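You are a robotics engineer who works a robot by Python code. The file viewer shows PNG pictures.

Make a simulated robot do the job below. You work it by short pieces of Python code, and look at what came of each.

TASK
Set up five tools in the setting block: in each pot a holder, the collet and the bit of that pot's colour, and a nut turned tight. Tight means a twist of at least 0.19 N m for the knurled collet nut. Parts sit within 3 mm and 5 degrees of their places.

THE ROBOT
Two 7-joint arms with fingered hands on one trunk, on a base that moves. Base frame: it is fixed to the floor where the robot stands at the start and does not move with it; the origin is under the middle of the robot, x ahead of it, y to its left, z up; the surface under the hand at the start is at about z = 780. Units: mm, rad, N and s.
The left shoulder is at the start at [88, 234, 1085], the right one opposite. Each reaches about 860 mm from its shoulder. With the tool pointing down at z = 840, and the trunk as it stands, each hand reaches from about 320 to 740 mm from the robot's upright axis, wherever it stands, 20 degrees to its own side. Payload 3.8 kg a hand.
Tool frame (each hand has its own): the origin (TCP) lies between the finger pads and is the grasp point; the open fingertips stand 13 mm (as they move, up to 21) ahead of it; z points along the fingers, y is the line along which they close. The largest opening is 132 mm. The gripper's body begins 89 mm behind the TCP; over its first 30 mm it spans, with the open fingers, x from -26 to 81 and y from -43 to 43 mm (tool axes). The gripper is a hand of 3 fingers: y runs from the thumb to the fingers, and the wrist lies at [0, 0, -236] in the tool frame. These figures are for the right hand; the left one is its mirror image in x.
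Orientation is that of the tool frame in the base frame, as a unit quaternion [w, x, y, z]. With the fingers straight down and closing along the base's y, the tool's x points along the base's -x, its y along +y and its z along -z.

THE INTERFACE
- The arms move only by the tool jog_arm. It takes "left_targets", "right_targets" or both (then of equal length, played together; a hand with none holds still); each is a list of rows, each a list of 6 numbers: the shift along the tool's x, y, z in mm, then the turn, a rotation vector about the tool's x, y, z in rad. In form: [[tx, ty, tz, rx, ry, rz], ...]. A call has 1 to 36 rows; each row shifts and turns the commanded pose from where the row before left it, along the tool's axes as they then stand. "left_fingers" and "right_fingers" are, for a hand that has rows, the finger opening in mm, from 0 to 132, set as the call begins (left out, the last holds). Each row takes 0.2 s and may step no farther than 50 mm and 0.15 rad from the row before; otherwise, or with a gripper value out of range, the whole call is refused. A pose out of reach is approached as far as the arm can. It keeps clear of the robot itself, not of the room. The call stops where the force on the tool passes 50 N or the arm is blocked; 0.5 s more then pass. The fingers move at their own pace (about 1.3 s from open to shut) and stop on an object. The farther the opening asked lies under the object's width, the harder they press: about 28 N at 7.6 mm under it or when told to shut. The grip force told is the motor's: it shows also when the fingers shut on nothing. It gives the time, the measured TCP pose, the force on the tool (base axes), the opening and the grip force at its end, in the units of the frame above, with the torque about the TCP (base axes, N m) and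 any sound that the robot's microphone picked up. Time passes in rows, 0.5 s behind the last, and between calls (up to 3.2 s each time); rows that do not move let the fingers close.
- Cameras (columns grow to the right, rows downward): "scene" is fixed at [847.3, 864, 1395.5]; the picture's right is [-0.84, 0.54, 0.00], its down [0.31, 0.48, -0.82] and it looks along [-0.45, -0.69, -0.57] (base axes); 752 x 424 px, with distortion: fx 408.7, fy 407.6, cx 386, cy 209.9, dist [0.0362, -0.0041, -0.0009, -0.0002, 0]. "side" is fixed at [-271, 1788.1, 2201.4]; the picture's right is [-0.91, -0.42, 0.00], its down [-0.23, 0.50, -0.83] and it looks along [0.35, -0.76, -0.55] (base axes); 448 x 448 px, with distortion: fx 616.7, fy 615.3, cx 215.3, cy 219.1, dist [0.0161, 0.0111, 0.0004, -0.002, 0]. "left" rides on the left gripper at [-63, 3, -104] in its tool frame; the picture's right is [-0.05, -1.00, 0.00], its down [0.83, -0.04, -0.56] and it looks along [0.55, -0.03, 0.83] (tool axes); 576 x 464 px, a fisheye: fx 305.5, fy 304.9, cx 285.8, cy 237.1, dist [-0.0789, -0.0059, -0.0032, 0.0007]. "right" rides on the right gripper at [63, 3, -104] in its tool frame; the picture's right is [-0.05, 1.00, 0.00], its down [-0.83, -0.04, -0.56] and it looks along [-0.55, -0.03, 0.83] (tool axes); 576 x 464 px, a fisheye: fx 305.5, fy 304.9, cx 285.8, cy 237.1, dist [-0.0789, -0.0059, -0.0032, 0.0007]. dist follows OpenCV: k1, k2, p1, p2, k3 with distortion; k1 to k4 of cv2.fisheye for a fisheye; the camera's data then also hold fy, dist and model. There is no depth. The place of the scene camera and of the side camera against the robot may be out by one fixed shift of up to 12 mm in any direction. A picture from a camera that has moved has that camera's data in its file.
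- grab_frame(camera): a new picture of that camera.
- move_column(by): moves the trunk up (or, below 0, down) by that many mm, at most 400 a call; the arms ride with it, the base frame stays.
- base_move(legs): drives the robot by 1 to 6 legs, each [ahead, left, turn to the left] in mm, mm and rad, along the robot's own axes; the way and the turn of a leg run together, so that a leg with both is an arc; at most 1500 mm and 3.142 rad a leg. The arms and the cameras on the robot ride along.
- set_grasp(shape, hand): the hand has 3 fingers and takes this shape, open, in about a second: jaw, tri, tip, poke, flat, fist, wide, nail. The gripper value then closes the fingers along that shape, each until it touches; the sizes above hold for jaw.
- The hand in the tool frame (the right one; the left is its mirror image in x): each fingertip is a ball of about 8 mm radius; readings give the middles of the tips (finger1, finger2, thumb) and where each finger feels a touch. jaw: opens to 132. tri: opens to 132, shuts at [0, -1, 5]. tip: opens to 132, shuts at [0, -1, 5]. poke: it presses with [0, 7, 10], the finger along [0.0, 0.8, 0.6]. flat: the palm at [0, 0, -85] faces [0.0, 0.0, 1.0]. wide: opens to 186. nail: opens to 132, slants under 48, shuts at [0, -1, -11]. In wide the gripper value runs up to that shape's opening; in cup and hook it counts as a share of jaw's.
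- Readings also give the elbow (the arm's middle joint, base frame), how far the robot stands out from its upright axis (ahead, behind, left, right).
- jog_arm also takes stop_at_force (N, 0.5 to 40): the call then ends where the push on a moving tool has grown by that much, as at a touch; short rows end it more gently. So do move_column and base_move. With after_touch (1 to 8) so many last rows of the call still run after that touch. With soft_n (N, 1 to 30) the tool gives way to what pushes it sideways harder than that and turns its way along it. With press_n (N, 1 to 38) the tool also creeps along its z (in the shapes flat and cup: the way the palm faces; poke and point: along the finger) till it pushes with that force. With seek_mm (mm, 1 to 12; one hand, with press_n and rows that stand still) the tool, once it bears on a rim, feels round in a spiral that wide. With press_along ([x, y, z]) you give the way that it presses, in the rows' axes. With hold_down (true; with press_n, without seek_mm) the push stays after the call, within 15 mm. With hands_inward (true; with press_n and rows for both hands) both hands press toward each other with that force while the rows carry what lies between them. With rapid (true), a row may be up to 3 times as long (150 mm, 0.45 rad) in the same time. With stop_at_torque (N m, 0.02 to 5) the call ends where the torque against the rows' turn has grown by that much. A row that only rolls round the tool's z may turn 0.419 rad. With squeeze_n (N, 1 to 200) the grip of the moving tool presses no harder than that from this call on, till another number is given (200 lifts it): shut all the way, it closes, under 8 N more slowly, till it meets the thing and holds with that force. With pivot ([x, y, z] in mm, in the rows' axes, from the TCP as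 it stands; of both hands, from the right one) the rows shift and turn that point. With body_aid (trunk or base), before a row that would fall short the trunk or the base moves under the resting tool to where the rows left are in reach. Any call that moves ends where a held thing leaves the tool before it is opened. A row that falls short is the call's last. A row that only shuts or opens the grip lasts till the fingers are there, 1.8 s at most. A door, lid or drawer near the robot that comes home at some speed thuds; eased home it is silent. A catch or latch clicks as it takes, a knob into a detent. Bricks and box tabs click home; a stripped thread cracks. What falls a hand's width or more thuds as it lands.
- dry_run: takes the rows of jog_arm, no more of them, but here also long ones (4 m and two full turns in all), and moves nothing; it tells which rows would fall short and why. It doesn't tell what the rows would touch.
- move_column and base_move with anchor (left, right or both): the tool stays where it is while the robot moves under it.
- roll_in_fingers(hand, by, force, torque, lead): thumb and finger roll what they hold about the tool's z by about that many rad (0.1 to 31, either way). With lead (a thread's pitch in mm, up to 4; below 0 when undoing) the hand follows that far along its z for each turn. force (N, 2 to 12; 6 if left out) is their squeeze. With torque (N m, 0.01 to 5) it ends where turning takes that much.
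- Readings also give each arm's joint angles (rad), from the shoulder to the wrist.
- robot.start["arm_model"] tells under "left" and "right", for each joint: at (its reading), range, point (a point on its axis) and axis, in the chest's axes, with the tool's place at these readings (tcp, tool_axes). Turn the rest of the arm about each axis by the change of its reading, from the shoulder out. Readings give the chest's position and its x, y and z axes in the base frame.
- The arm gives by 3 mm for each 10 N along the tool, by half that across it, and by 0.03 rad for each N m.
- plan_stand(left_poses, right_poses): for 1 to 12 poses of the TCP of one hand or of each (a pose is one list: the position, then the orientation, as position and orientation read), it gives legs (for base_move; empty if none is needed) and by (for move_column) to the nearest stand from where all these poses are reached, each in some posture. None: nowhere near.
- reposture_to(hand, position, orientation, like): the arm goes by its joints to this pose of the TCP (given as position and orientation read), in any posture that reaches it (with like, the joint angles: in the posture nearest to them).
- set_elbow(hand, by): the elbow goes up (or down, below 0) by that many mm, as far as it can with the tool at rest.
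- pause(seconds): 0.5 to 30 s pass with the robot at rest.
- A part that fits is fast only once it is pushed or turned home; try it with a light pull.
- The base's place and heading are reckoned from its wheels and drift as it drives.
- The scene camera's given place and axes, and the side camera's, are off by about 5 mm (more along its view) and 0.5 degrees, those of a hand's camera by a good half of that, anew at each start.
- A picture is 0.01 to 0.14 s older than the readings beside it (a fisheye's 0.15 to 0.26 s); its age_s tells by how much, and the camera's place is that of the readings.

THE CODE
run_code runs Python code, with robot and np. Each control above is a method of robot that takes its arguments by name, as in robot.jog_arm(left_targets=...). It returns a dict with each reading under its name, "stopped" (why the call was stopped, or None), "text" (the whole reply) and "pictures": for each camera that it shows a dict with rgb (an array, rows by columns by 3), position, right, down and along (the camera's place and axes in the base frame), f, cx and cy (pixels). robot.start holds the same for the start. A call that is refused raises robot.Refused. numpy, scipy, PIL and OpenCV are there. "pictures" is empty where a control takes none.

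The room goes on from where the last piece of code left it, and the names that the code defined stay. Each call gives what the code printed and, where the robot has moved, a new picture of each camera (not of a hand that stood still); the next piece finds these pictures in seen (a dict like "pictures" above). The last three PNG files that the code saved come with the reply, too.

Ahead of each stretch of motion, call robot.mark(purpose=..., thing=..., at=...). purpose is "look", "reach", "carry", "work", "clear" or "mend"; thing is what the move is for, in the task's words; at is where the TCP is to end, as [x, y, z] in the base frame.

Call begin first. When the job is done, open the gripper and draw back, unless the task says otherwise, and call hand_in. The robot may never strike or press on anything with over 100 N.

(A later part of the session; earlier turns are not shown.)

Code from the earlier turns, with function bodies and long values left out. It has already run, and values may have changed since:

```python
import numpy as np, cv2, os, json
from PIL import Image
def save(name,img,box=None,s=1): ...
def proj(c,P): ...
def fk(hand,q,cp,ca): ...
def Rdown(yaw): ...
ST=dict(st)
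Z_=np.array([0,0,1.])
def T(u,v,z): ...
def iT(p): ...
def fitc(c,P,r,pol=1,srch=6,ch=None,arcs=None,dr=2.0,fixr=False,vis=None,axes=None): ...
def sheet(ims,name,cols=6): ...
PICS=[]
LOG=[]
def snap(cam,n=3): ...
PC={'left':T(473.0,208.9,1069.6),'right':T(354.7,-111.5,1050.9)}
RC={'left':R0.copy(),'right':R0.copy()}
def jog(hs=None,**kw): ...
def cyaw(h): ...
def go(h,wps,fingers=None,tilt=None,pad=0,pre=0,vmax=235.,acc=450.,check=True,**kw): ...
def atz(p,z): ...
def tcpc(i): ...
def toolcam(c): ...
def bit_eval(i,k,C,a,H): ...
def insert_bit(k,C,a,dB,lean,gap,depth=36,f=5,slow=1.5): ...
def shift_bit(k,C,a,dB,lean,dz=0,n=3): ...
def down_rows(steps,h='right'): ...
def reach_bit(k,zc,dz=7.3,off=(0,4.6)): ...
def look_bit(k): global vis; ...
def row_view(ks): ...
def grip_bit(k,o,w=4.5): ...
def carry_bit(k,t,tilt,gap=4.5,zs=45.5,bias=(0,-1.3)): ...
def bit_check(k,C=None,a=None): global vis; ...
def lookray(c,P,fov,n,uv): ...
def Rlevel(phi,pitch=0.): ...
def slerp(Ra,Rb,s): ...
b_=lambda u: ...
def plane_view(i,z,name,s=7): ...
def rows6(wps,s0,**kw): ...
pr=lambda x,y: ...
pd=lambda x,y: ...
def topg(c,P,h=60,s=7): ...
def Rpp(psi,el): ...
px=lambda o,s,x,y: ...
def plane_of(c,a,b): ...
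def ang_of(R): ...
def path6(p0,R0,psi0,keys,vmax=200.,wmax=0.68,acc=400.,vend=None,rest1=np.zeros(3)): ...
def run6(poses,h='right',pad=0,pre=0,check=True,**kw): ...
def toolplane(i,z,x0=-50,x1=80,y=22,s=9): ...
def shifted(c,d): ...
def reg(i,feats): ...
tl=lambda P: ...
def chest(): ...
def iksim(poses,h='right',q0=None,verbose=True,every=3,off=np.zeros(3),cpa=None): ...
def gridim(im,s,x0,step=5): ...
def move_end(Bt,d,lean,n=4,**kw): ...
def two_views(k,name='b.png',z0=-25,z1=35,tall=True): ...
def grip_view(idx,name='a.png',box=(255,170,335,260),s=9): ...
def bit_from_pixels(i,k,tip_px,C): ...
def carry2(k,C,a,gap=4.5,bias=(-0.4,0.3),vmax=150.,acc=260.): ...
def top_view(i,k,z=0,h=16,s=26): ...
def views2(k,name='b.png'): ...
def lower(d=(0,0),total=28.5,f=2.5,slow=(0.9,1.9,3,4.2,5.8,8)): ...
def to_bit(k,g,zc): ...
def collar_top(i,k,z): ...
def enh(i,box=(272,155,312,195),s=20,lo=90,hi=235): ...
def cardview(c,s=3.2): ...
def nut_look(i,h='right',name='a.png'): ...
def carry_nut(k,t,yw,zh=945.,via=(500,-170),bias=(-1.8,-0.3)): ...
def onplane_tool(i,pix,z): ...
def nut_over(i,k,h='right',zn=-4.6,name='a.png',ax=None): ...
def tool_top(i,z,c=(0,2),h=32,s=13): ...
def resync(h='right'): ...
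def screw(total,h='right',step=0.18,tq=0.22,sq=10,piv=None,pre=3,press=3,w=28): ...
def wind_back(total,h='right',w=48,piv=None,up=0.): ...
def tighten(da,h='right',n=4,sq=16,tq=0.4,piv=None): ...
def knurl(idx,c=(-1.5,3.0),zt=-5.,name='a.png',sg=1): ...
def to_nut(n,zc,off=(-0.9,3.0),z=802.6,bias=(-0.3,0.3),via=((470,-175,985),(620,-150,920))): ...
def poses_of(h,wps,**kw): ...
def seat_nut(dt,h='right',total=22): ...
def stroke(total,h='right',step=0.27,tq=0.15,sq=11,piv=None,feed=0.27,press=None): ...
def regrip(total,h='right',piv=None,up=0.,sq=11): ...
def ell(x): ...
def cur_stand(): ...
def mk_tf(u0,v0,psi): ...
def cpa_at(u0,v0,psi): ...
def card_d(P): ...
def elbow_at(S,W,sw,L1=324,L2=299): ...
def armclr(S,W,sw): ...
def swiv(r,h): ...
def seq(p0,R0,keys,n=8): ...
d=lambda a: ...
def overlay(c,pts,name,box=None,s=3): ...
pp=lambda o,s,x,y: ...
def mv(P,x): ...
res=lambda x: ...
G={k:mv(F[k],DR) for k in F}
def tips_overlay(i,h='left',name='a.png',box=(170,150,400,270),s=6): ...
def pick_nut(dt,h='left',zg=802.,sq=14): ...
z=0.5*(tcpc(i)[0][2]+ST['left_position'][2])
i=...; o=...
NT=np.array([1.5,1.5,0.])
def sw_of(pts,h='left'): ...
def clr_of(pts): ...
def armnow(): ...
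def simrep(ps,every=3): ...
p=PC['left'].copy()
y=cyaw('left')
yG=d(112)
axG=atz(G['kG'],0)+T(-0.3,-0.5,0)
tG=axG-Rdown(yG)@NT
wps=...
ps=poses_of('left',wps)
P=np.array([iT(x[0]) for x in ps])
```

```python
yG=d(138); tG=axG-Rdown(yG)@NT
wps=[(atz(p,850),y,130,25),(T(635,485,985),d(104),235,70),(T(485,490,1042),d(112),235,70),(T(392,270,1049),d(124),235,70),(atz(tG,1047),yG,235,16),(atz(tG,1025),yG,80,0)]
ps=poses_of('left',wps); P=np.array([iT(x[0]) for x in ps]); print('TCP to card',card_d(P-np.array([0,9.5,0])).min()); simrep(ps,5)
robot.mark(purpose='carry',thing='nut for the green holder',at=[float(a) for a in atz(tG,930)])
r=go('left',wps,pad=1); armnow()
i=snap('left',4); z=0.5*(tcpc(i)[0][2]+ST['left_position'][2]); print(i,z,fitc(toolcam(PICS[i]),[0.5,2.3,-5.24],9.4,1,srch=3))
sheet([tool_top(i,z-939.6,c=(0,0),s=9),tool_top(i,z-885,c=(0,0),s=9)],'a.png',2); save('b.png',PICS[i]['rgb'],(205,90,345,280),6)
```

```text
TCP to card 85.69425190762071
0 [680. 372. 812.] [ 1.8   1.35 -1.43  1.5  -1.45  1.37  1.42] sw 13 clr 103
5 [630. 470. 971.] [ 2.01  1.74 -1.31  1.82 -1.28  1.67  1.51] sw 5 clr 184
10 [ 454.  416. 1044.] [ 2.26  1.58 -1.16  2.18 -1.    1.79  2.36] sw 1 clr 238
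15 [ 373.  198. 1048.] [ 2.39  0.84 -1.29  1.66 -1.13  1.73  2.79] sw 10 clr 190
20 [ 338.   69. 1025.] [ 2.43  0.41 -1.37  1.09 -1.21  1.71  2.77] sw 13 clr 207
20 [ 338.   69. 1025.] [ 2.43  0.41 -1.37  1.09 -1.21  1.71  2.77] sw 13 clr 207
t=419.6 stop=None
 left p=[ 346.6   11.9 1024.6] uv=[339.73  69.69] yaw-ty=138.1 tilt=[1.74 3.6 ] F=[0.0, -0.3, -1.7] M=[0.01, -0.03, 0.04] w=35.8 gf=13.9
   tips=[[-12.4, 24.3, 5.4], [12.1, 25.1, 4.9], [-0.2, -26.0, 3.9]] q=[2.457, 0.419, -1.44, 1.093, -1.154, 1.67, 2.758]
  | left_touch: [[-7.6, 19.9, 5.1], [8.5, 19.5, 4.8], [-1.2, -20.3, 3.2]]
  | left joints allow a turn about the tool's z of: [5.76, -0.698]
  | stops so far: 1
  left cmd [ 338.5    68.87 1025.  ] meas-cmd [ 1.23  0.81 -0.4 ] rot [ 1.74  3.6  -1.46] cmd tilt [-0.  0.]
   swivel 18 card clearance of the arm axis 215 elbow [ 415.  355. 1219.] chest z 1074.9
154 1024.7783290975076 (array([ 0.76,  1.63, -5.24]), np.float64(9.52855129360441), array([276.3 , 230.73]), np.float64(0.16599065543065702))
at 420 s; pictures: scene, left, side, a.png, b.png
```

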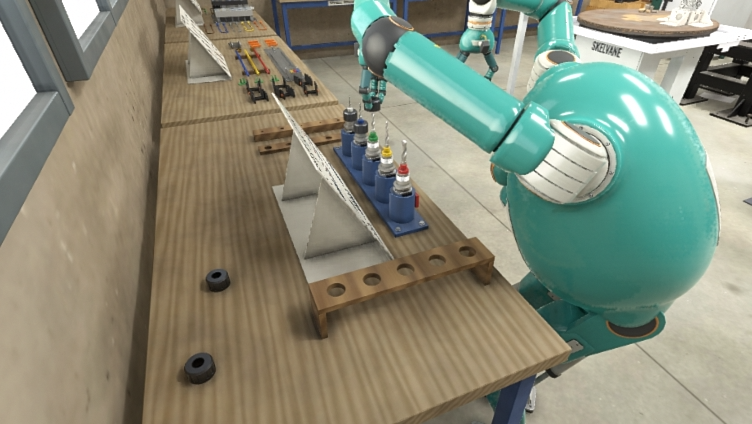

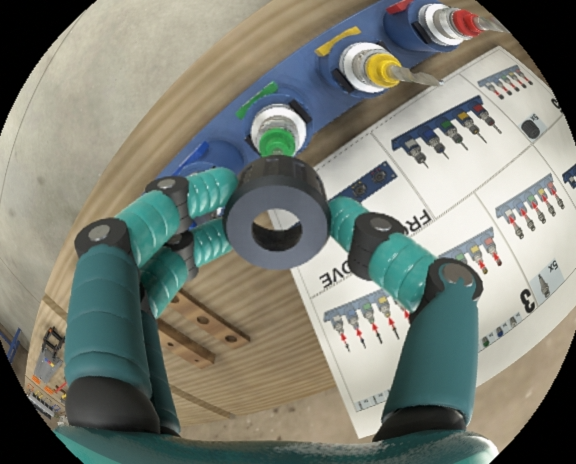

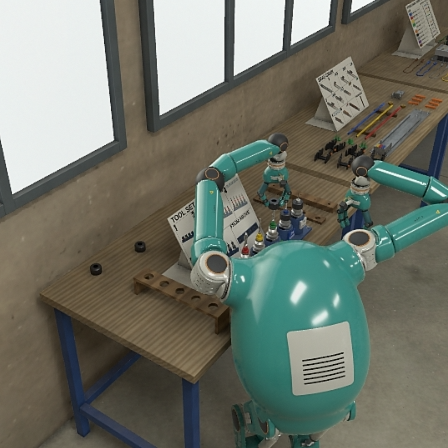

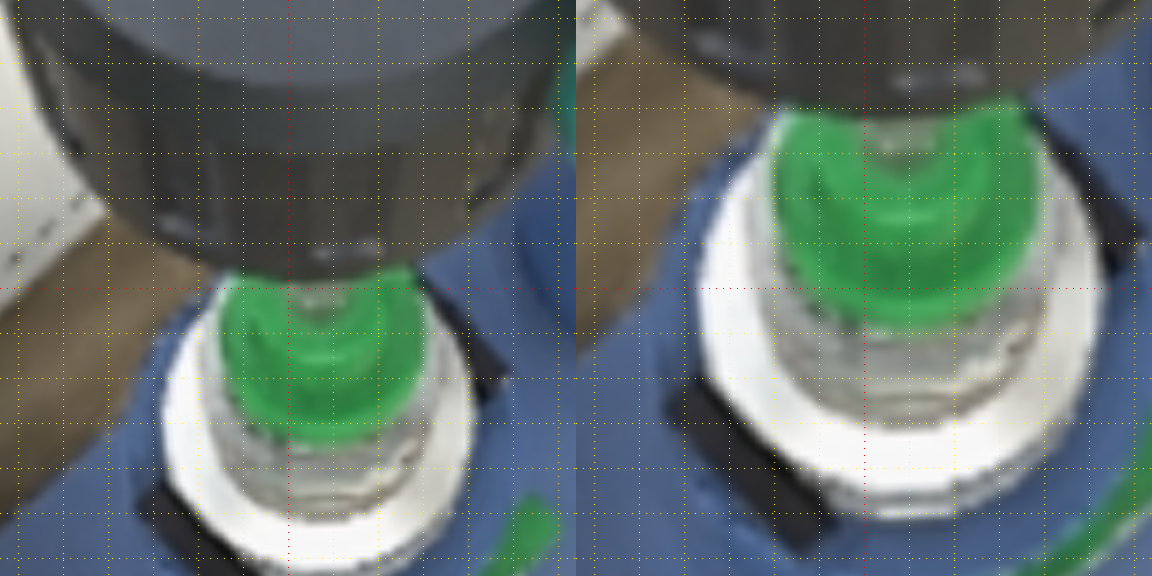

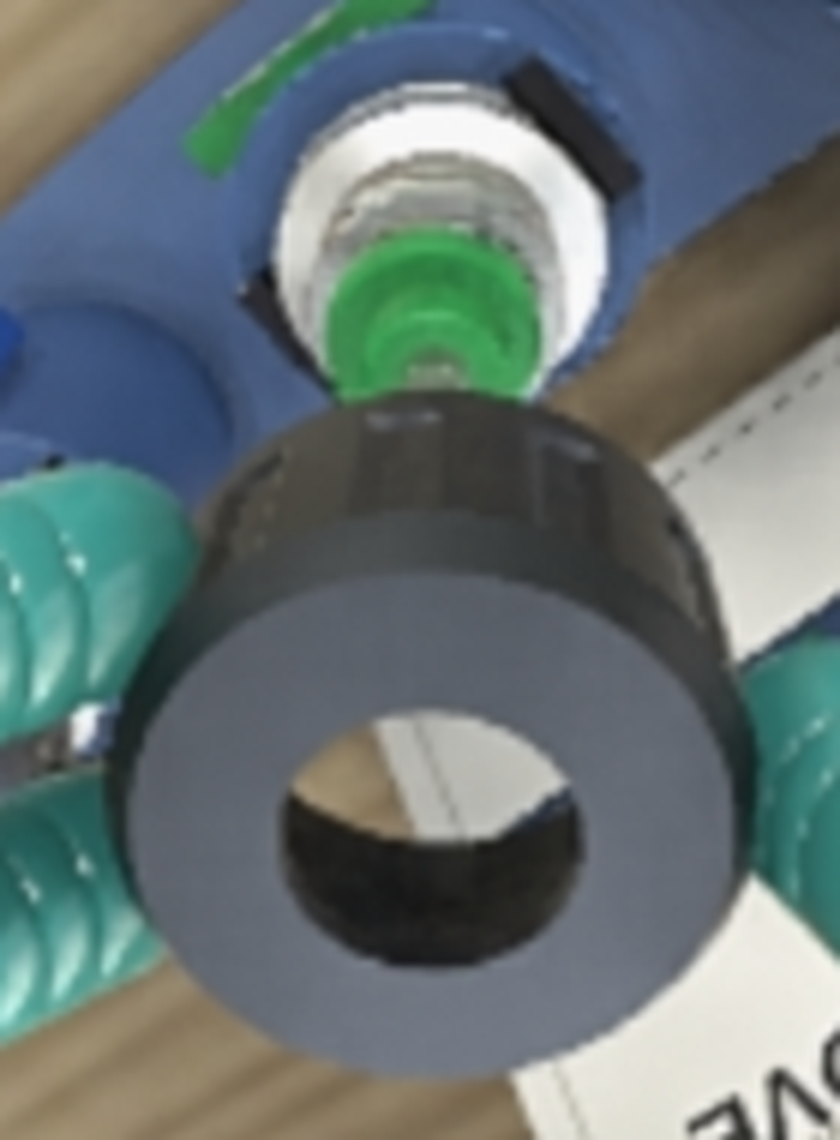

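```python
def lower_nut(dt,zt=945.,h='left'):
    p,R=PC[h].copy(),RC[h]; dd=R@np.array([dt[0],dt[1],0.]); dd[2]=0; dz=ST[h+'_position'][2]-zt
    zs=[2,7,14,22,31,41,51,61,70,76,79,80]; k=dz/80.
    ps=[(p+dd*min(1,(j+1)/2.)-z*k*Z_,R) for j,z in enumerate(zs)]
    return run6(ps,h=h,pad=1)
def look_over(h='left'):
    i=snap(h,4); z=0.5*(tcpc(i)[0][2]+ST[h+'_position'][2]); print(i,round(z,1),fitc(toolcam(PICS[i]),[0.5,2.,-5.24],9.4,1,srch=3))
    sheet([tool_top(i,z-939.6,c=(0,0),s=9),tool_top(i,z-885,c=(0,0),s=9)],'a.png',2); save('b.png',PICS[i]['rgb'],(205,90,345,280),6); return i,z
r=lower_nut((-1.0,1.9)); armnow(); i,z=look_over()
```

```text
t=422.3 stop=None
 left p=[345.3  10.2 945.5] uv=[338.73  67.79] yaw-ty=138.1 tilt=[1.74 3.6 ] F=[0.5, -0.3, -1.1] M=[0.01, 0.01, 0.02] w=35.8 gf=13.3
   tips=[[-12.4, 24.3, 5.4], [12.1, 25.1, 4.9], [-0.2, -26.0, 3.9]] q=[2.344, 0.419, -1.494, 1.213, -1.225, 1.531, 2.82]
  | left_touch: [[-8.0, 20.4, 4.7], [10.1, 19.7, 5.1], [-0.6, -19.7, 4.1]]
  | left joints allow a turn about the tool's z of: [5.76, -0.175]
  | stops so far: 1
  left cmd [336.48  68.13 945.4 ] meas-cmd [ 2.25 -0.34  0.1 ] rot [ 1.74  3.6  -1.46] cmd tilt [-0.  0.]
   swivel 18 card clearance of the arm axis 177 elbow [ 432.  351. 1183.] chest z 1074.9
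155 945.4 (array([ 0.8 ,  1.67, -5.24]), np.float64(9.514146574222094), array([276.17, 230.8 ]), np.float64(0.15780312176992117))
at 422 s; pictures: scene, left, side, a.png, b.png
```

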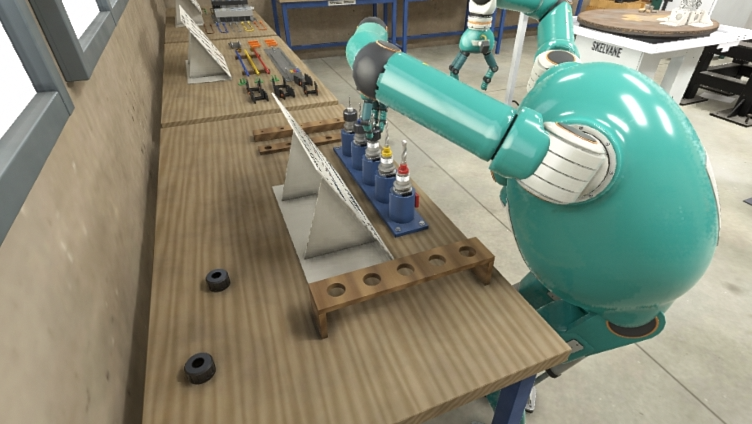

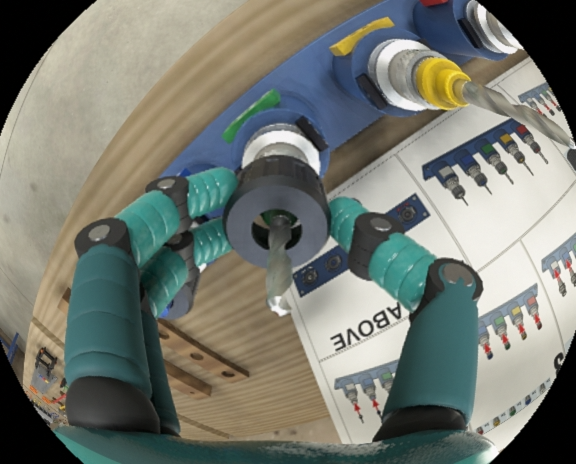

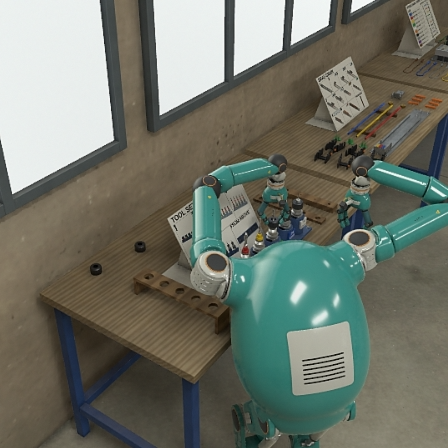

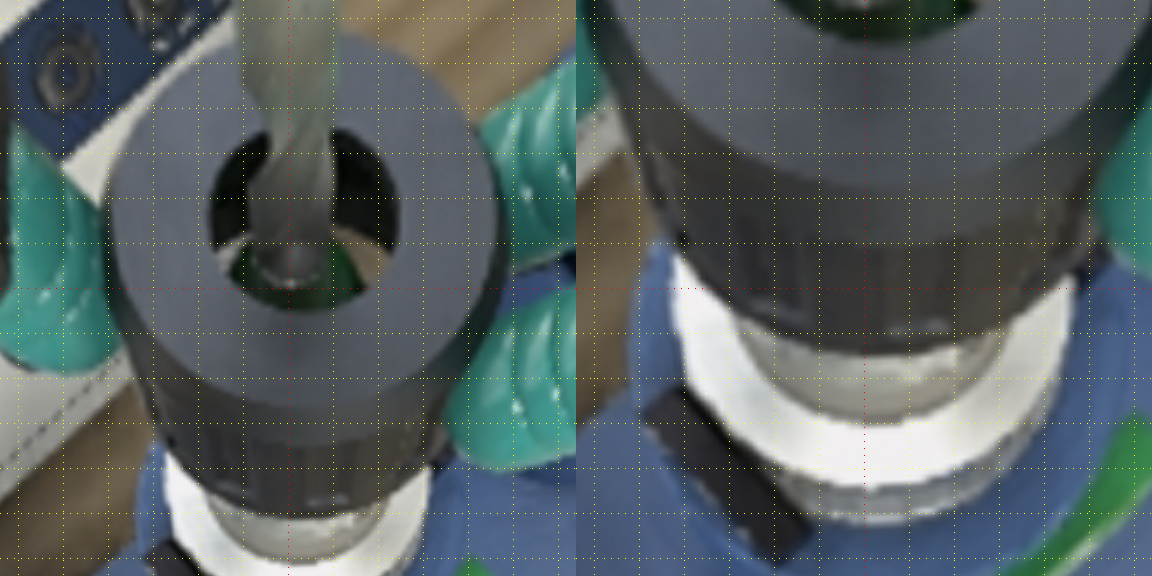

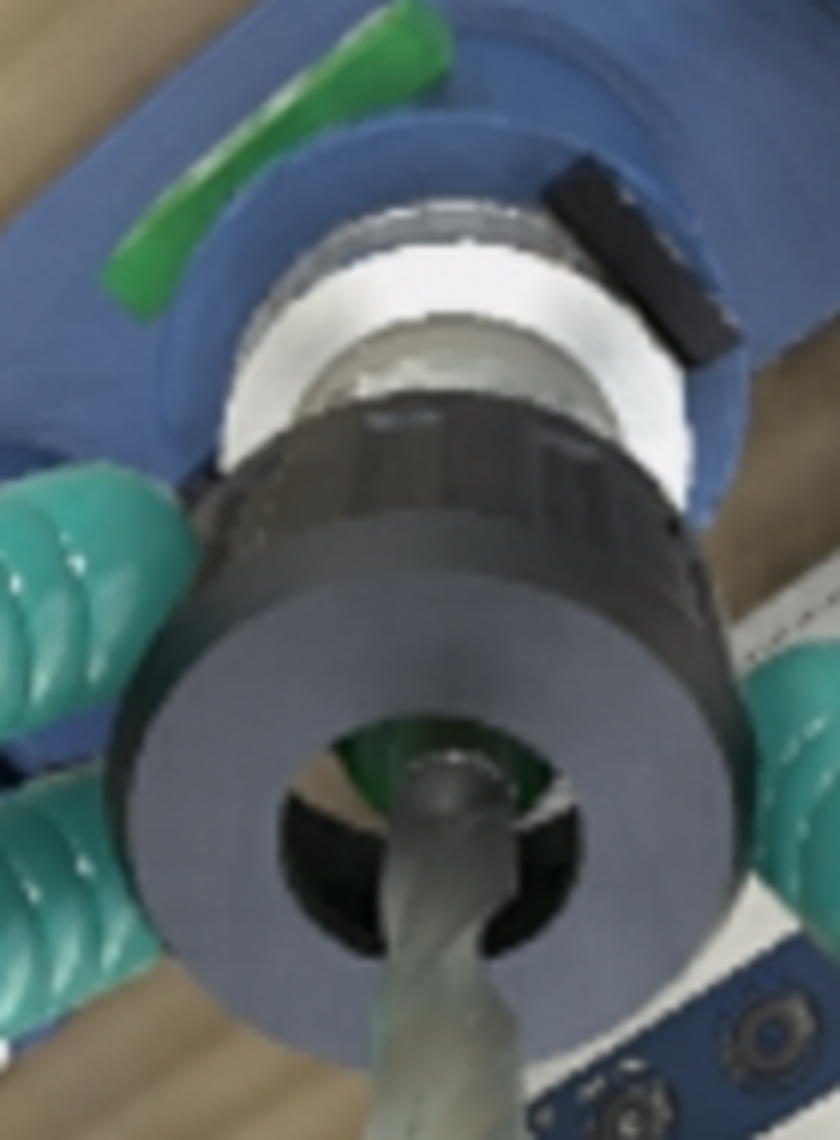

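```python
r=seat_nut((-0.5,-0.6),'left'); armnow(); i,z=look_over()
```

```text
t=425.1 stop=stopped in row 11 (left hand): the force on the tool changed by as much as was asked; the commanded pose now lies on the row's line, as far along as the tool got
 left p=[345.   10.5 929.9] uv=[338.39  68.04] yaw-ty=138.1 tilt=[-0.93  2.67] F=[0.4, -0.3, 0.5] M=[-0.02, 0.02, 0.01] w=35.5 gf=14.1
   tips=[[-12.4, 24.3, 5.4], [12.1, 25.1, 4.9], [-0.2, -26.0, 3.9]] q=[2.323, 0.419, -1.504, 1.236, -1.243, 1.503, 2.833]
  | left_touch: [[-7.7, 19.8, 5.4], [8.8, 19.8, 5.0], [-0.9, -19.8, 4.6]]
  | left joints allow a turn about the tool's z of: [5.76, -0.175]
  | stops so far: 1
  | stopped in row 11 (left hand): the force on the tool changed by as much as was asked; the commanded pose now lies on the row's line, as far along as the tool got
  left cmd [336.51  68.91 929.9 ] meas-cmd [ 1.87 -0.87  0.  ] rot [-0.93  2.67 -1.46] cmd tilt [-0.  0.]
   swivel 18 card clearance of the arm axis 170 elbow [ 435.  351. 1176.] chest z 1074.9
156 929.9 (array([ 0.91,  1.39, -5.24]), np.float64(9.624484751893664), array([276.91, 231.09]), np.float64(0.160624388777713))
at 425 s; pictures: scene, left, side, a.png, b.png
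```

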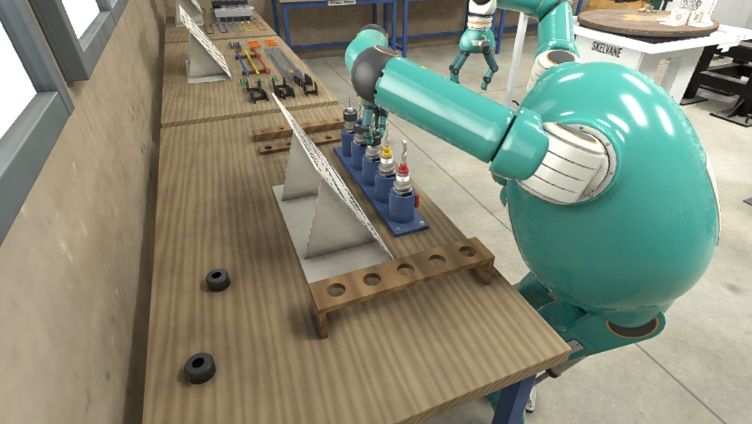

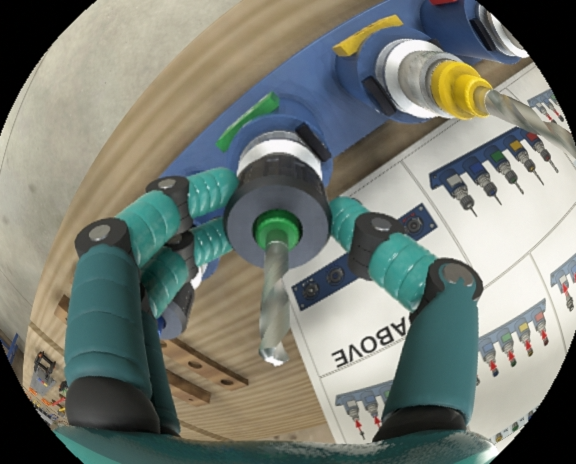

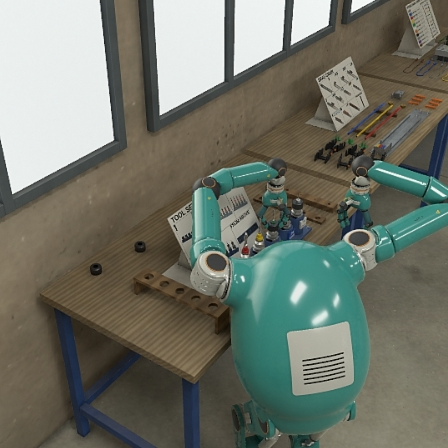

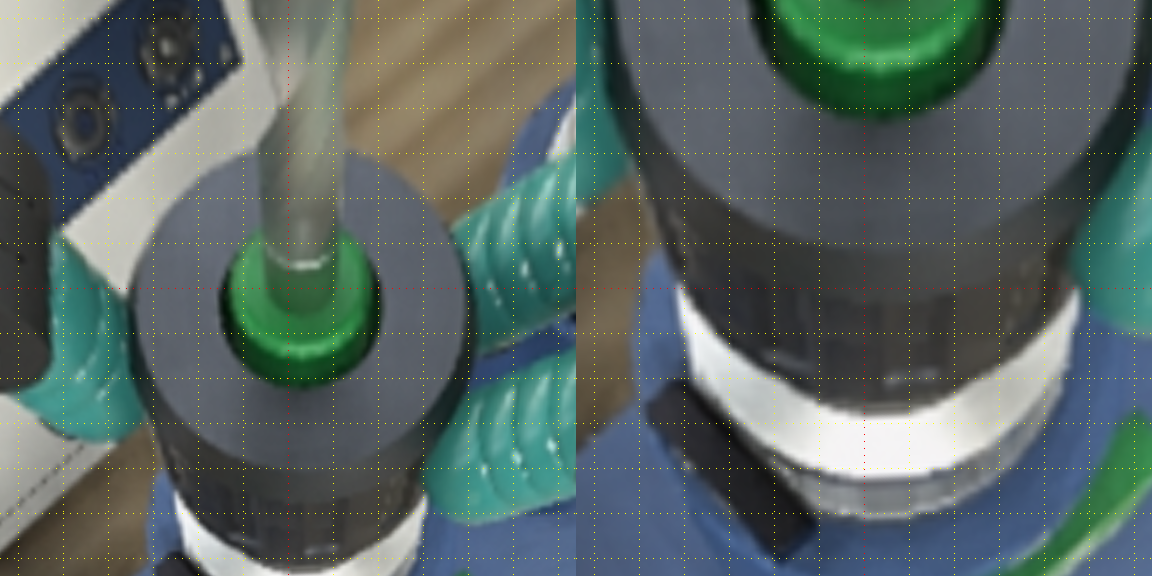

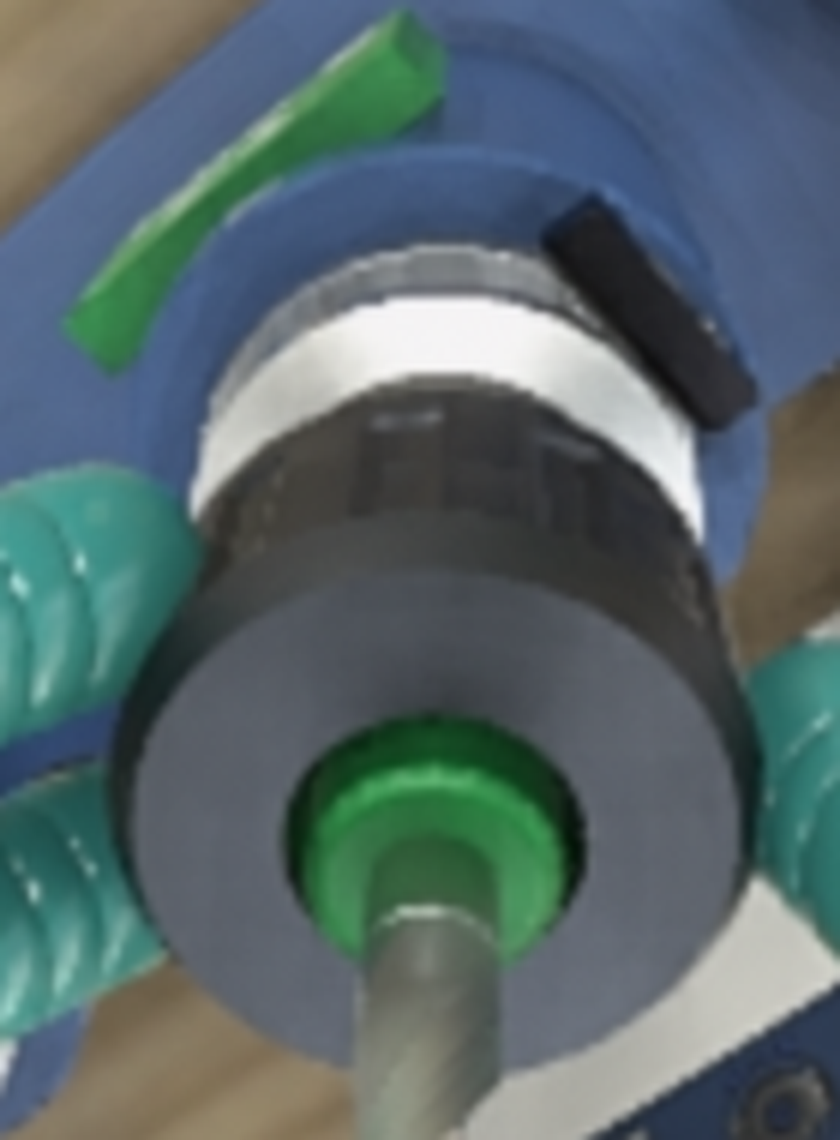

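```python
for kw,r in LOG[-22:-6]:
    hh='right' if 'right_targets' in kw else 'left'; rows=np.array(kw[hh+'_targets'])
    print('%.0f'%r['time_s'],len(rows),rows.sum(0).round(2),{k:v for k,v in kw.items() if 'targets' not in k},'z',r[hh+'_position'][2],'F',r[hh+'_contact_force'],'Mz',r[hh+'_moment'][2],'w',r[hh+'_grip_width'],(r['stopped'] or '')[:40])
```

```text
347 26 [-333.58   10.42  120.62   -0.      0.      0.81] {'right_fingers': 56} z 801.4 F [0.3, -0.6, -0.9] Mz 0.04 w 55.3 
348 4 [0.2 2.4 0.  0.  0.  0. ] {'right_fingers': 28, 'squeeze_n': 14} z 801.9 F [-0.2, 0.0, 0.2] Mz 0.02 w 36.2 
356 36 [ -18.66   52.67 -143.     -0.     -0.     -3.26] {} z 945.0 F [0.1, -0.6, -1.2] Mz -0.01 w 35.9 
358 12 [-2.3  2.8 22.   0.   0.   0. ] {'stop_at_force': 4} z 930.3 F [-1.9, 0.7, 0.4] Mz 0.02 w 35.4 stopped in row 11 (right hand): the forc
364 27 [0.  0.  0.  0.  0.  5.7] {'pivot': [-0.6, 1.5, 0.0], 'stop_at_torque': 0.15, 'squeeze_n': 11, 'press_n': 3} z 928.1 F [-1.3, 0.8, 0.6] Mz 0.05 w 35.8 
369 17 [ 0.   0.  -1.   0.   0.  -5.7] {'right_fingers': 48, 'pivot': [-0.6, 1.5, 0.0]} z 930.0 F [-0.5, 0.1, 0.6] Mz 0.02 w 47.5 
370 1 [0. 0. 0. 0. 0. 0.] {'right_fingers': 28, 'squeeze_n': 11} z 929.7 F [0.1, 0.2, -0.1] Mz 0.02 w 34.9 
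375 23 [0.   0.   1.54 0.   0.   5.7 ] {'pivot': [-0.6, 1.5, 0.0], 'stop_at_torque': 0.15, 'squeeze_n': 11} z 926.2 F [1.7, 2.5, 2.8] Mz 0.05 w 34.2 
380 17 [ 0.   0.  -0.3  0.   0.  -5.7] {'right_fingers': 48, 'pivot': [-0.6, 1.5, 0.0]} z 926.6 F [-0.6, 0.3, -0.1] Mz 0.01 w 47.8 
381 1 [0. 0. 0. 0. 0. 0.] {'right_fingers': 28, 'squeeze_n': 11} z 926.5 F [1.1, 2.7, 0.1] Mz -0.03 w 34.9 
386 23 [0.   0.   1.25 0.   0.   5.7 ] {'pivot': [-0.6, 1.5, 0.0], 'stop_at_torque': 0.15, 'squeeze_n': 11} z 925.4 F [-0.4, 3.5, 0.5] Mz 0.04 w 36.3 
390 12 [ 0.   0.  -0.3  0.   0.  -3.6] {'right_fingers': 48, 'pivot': [-0.6, 1.5, 0.0]} z 925.1 F [0.0, -0.3, 0.4] Mz 0.01 w 47.2 
391 1 [0. 0. 0. 0. 0. 0.] {'right_fingers': 28, 'squeeze_n': 15} z 924.7 F [-1.7, 0.1, 0.5] Mz -0.03 w 34.2 
394 24 [0.   0.   0.72 0.   0.   3.6 ] {'pivot': [-0.6, 1.5, 0.0], 'stop_at_torque': 0.16, 'squeeze_n': 15} z 924.1 F [-2.7, 0.4, 0.0] Mz -0.05 w 34.0 stopped in row 13 (right hand): the torq
396 7 [0.  0.  0.  0.  0.  0.4] {'pivot': [-0.6, 1.5, 0.0], 'stop_at_torque': 0.5, 'squeeze_n': 16} z 923.7 F [-2.0, 2.3, 0.2] Mz 0.42 w 33.7 
400 13 [-174.99 -130.89  -98.27   -0.01   -0.      0.  ] {'right_fingers': 56} z 1020.8 F [-0.3, 0.0, -0.4] Mz 0.03 w 55.9
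at 425 s; pictures: none, as the robot has not moved
```

```python
piv=[0.9,1.2,0.]
robot.mark(purpose='work',thing='nut on the green holder',at=[float(a) for a in atz(ST['left_position'],925)])
r=stroke(5.6,'left',step=0.22,piv=piv,press=3); armnow(); i,z=look_over()
```

```text
t=430.8 stop=None
 left p=[343.8  10.2 928. ] uv=[337.25  67.54] yaw-ty=177.6 tilt=[-1.78  2.2 ] F=[-0.6, -0.3, 3.1] M=[-0.05, -0.01, 0.06] w=34.7 gf=11.2
   tips=[[-12.0, 24.6, 5.6], [12.1, 26.1, 4.8], [0.3, -25.3, 4.1]] q=[2.154, 0.379, -1.223, 1.234, -1.492, 1.691, -2.721]
  | left_touch: [[-8.0, 20.0, 4.7], [8.6, 21.1, 4.9], [-1.3, -19.6, 3.7]]
  | left joints allow a turn about the tool's z of: [0.175, -5.76]
  | stops so far: 1
  left cmd [336.51  68.91 928.  ] meas-cmd [ 0.74 -1.37  0.  ] rot [-1.77  2.21 -7.37] cmd tilt [0. 0.]
   >>> q7 went -5.55 twist 0.06
   swivel -0 card clearance of the arm axis 132 elbow [ 443.  345. 1126.] chest z 1075.0
157 927.9 (array([ 0.45,  1.98, -5.24]), np.float64(9.56785791849714), array([275.39, 230.01]), np.float64(0.26769878833926564))
at 431 s; pictures: scene, left, side, a.png, b.png
```

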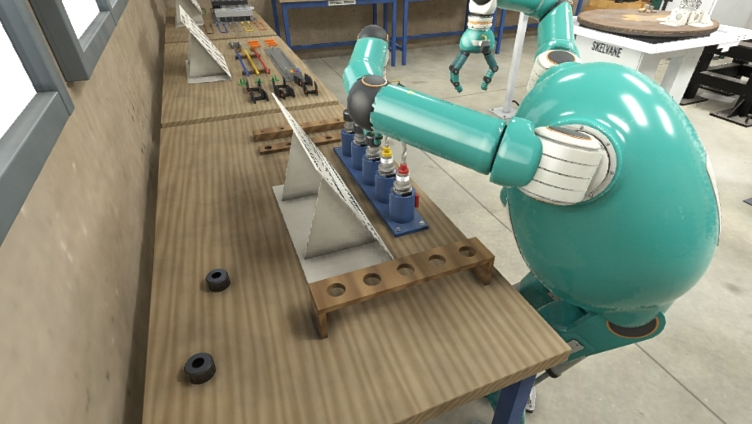

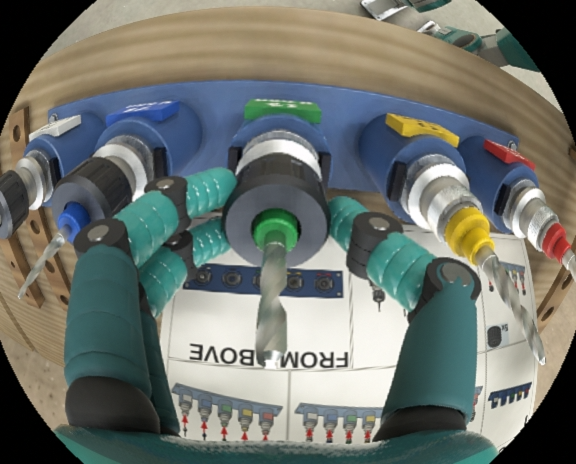

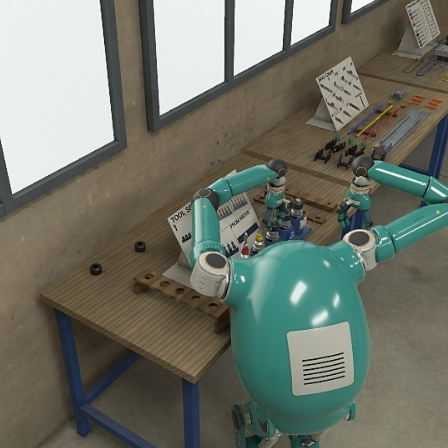

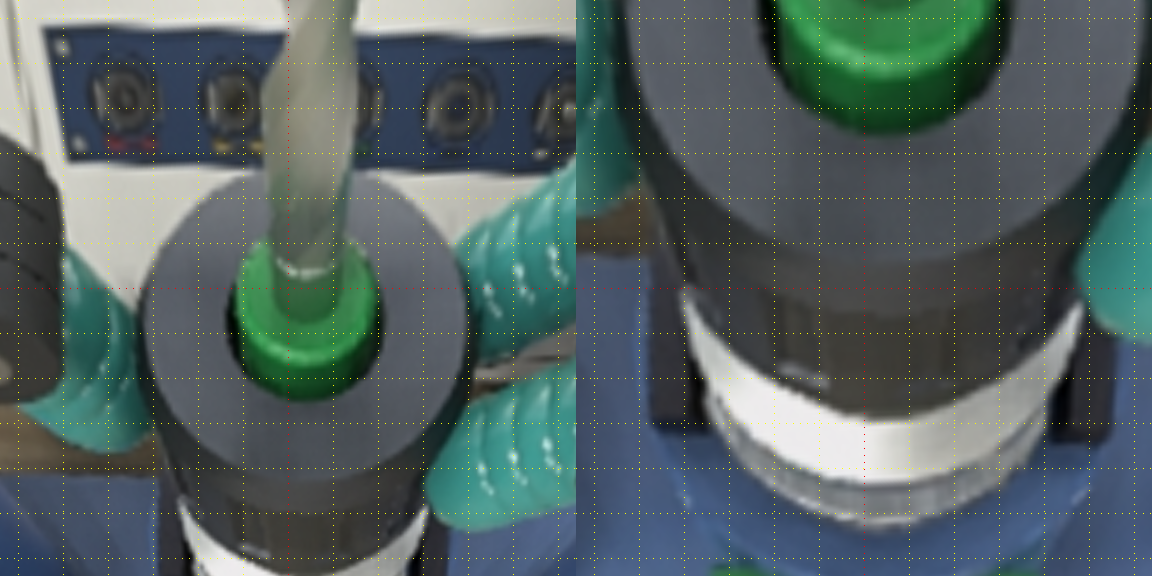

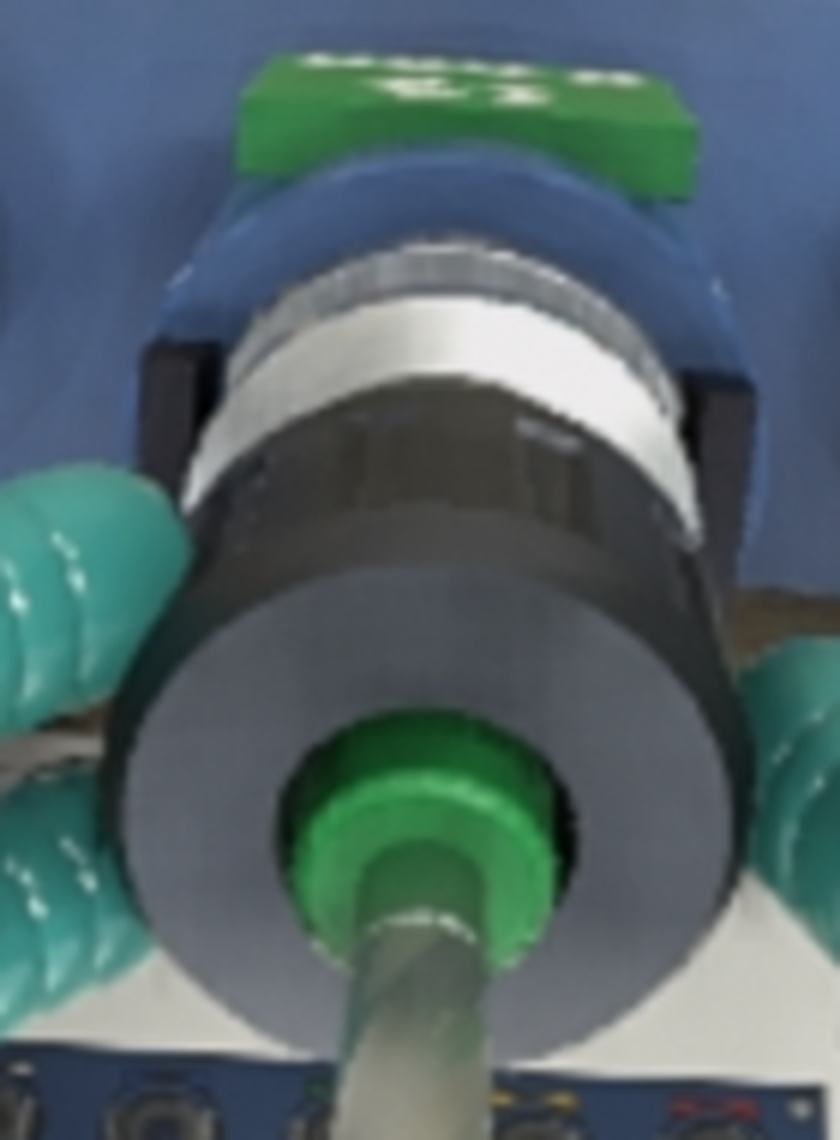

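```python
r=regrip(5.6,'left',piv=piv,up=1.0); armnow()
assert 33<r['left_grip_width']<38 and not r['stopped']
r=stroke(5.6,'left',piv=piv,feed=0.24); armnow()
if not r['stopped'] and abs(r['left_moment'][2])<0.12:
    r=regrip(5.6,'left',piv=piv,up=0.5); armnow()
    assert 33<r['left_grip_width']<38 and not r['stopped']
    r=stroke(5.6,'left',piv=piv,feed=0.22); armnow()
i,z=look_over()
```

```text
t=435.5 stop=None
 left p=[344.3   9.7 928. ] uv=[337.83  67.13] yaw-ty=138.4 tilt=[-0.94  2.67] F=[0.2, -0.1, -0.4] M=[0.02, 0.0, -0.05] w=47.5 gf=0.0
   tips=[[-11.7, 30.6, 5.3], [12.0, 32.4, 5.7], [-0.5, -33.7, 3.8]] q=[2.306, 0.415, -1.461, 1.234, -1.276, 1.536, 2.848]
  | left joints allow a turn about the tool's z of: [5.76, -0.175]
  | stops so far: 1
  left cmd [336.51  68.91 929.  ] meas-cmd [ 1.32 -1.78 -1.  ] rot [-0.93  2.67 -7.73] cmd tilt [ 0. -0.]
t=436.7 stop=None
 left p=[344.7   9.7 928.6] uv=[338.23  67.2 ] yaw-ty=138.3 tilt=[-1.8   0.87] F=[0.2, -0.2, 0.2] M=[-0.02, -0.02, 0.03] w=34.8 gf=11.1
   tips=[[-12.0, 24.0, 5.3], [12.5, 25.6, 5.1], [-0.6, -25.5, 4.6]] q=[2.306, 0.415, -1.459, 1.23, -1.278, 1.538, 2.843]
  | left_mean force: [0.17, -0.04, 0.1]
  | left_touch: [[-8.6, 19.7, 4.6], [7.9, 20.5, 5.6], [0.1, -19.8, 4.2]]
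  | right_mean force: [0.13, -0.32, 0.15]
  | left joints allow a turn about the tool's z of: [5.76, -0.175]
  | stops so far: 1
  left cmd [336.51  68.91 929.  ] meas-cmd [ 1.71 -1.71 -0.4 ] rot [-1.8   0.87 -5.06] cmd tilt [ 0. -0.]
   swivel 15 card clearance of the arm axis 162 elbow [ 437.  350. 1166.] chest z 1072.3
t=441.5 stop=None
 left p=[343.    9.4 926.1] uv=[336.6   66.62] yaw-ty=177.2 tilt=[6.4  3.33] F=[-0.4, -0.5, 1.1] M=[-0.02, 0.02, 0.04] w=34.3 gf=11.0
   tips=[[-12.0, 24.0, 5.3], [12.5, 25.6, 5.1], [-0.6, -25.5, 4.6]] q=[2.159, 0.374, -1.21, 1.223, -1.499, 1.709, -2.728]
  | left_touch: [[-9.0, 18.8, 5.3], [7.9, 21.2, 5.3], [-0.2, -20.2, 3.7]]
  | left joints allow a turn about the tool's z of: [0.175, -5.76]
  | stops so far: 1
  left cmd [336.51  68.91 927.66] meas-cmd [ 0.08 -2.29 -1.56] rot [ 6.4   3.32 -1.4 ] cmd tilt [0. 0.]
   >>> q7 went -5.57 twist 0.04
   swivel -1 card clearance of the arm axis 131 elbow [ 442.  344. 1122.] chest z 1072.3
t=446.1 stop=None
 left p=[344.4  10.7 927.1] uv=[337.76  68.14] yaw-ty=138.3 tilt=[3.53 2.74] F=[-0.5, 0.2, 0.2] M=[0.02, 0.0, -0.01] w=47.6 gf=0.0
   tips=[[-11.5, 32.1, 4.3], [12.2, 32.3, 5.5], [0.5, -33.4, 3.7]] q=[2.271, 0.408, -1.445, 1.232, -1.306, 1.539, 2.852]
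  | left joints allow a turn about the tool's z of: [5.76, -0.175]
  | stops so far: 1
  left cmd [336.51  68.91 928.16] meas-cmd [ 1.25 -0.78 -1.06] rot [ 3.54  2.73 -5.93] cmd tilt [ 0. -0.]
t=447.4 stop=None
 left p=[344.   10.8 926.7] uv=[337.35  68.17] yaw-ty=138.3 tilt=[2.67 0.94] F=[-1.4, -0.5, 0.6] M=[-0.02, 0.04, 0.04] w=35.1 gf=10.8
   tips=[[-12.5, 24.8, 5.2], [10.8, 26.0, 4.9], [0.8, -26.1, 3.9]] q=[2.269, 0.408, -1.445, 1.232, -1.306, 1.539, 2.848]
  | left_mean force: [-0.39, -0.11, 0.28]
  | left_touch: [[-9.8, 19.1, 5.2], [9.7, 20.1, 5.3], [0.9, -20.4, 4.1]]
  | right_mean force: [0.16, 0.08, -0.24]
  | left joints allow a turn about the tool's z of: [5.76, -0.175]
  | stops so far: 1
  left cmd [336.51  68.91 928.16] meas-cmd [ 0.84 -0.74 -1.46] rot [ 2.67  0.93 -5.06] cmd tilt [ 0. -0.]
   swivel 14 card clearance of the arm axis 161 elbow [ 437.  350. 1166.] chest z 1079.7
t=452.2 stop=None
 left p=[343.4  10.9 926.3] uv=[336.74  68.17] yaw-ty=177.2 tilt=[-3.98  0.43] F=[-2.6, -2.5, 0.3] M=[-0.01, 0.04, 0.05] w=35.9 gf=10.9
   tips=[[-12.5, 24.8, 5.2], [10.8, 26.0, 4.9], [0.8, -26.1, 3.9]] q=[2.133, 0.375, -1.218, 1.236, -1.506, 1.686, -2.726]
  | left_touch: [[-10.0, 19.3, 5.0], [9.6, 20.2, 5.5], [1.0, -19.9, 3.5]]
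  | left joints allow a turn about the tool's z of: [0.175, -5.76]
  | stops so far: 1
  left cmd [336.51  68.91 926.92] meas-cmd [ 0.23 -0.75 -0.62] rot [-3.98  0.43 -1.4 ] cmd tilt [0. 0.]
   >>> q7 went -5.57 twist 0.05
   swivel -1 card clearance of the arm axis 132 elbow [ 443.  346. 1125.] chest z 1079.8
158 926.1 (array([ 1.22,  1.52, -5.24]), np.float64(9.683789087907835), array([276.54, 231.77]), np.float64(0.28917960949521054))
at 452 s; pictures: scene, left, side, a.png, b.png
```

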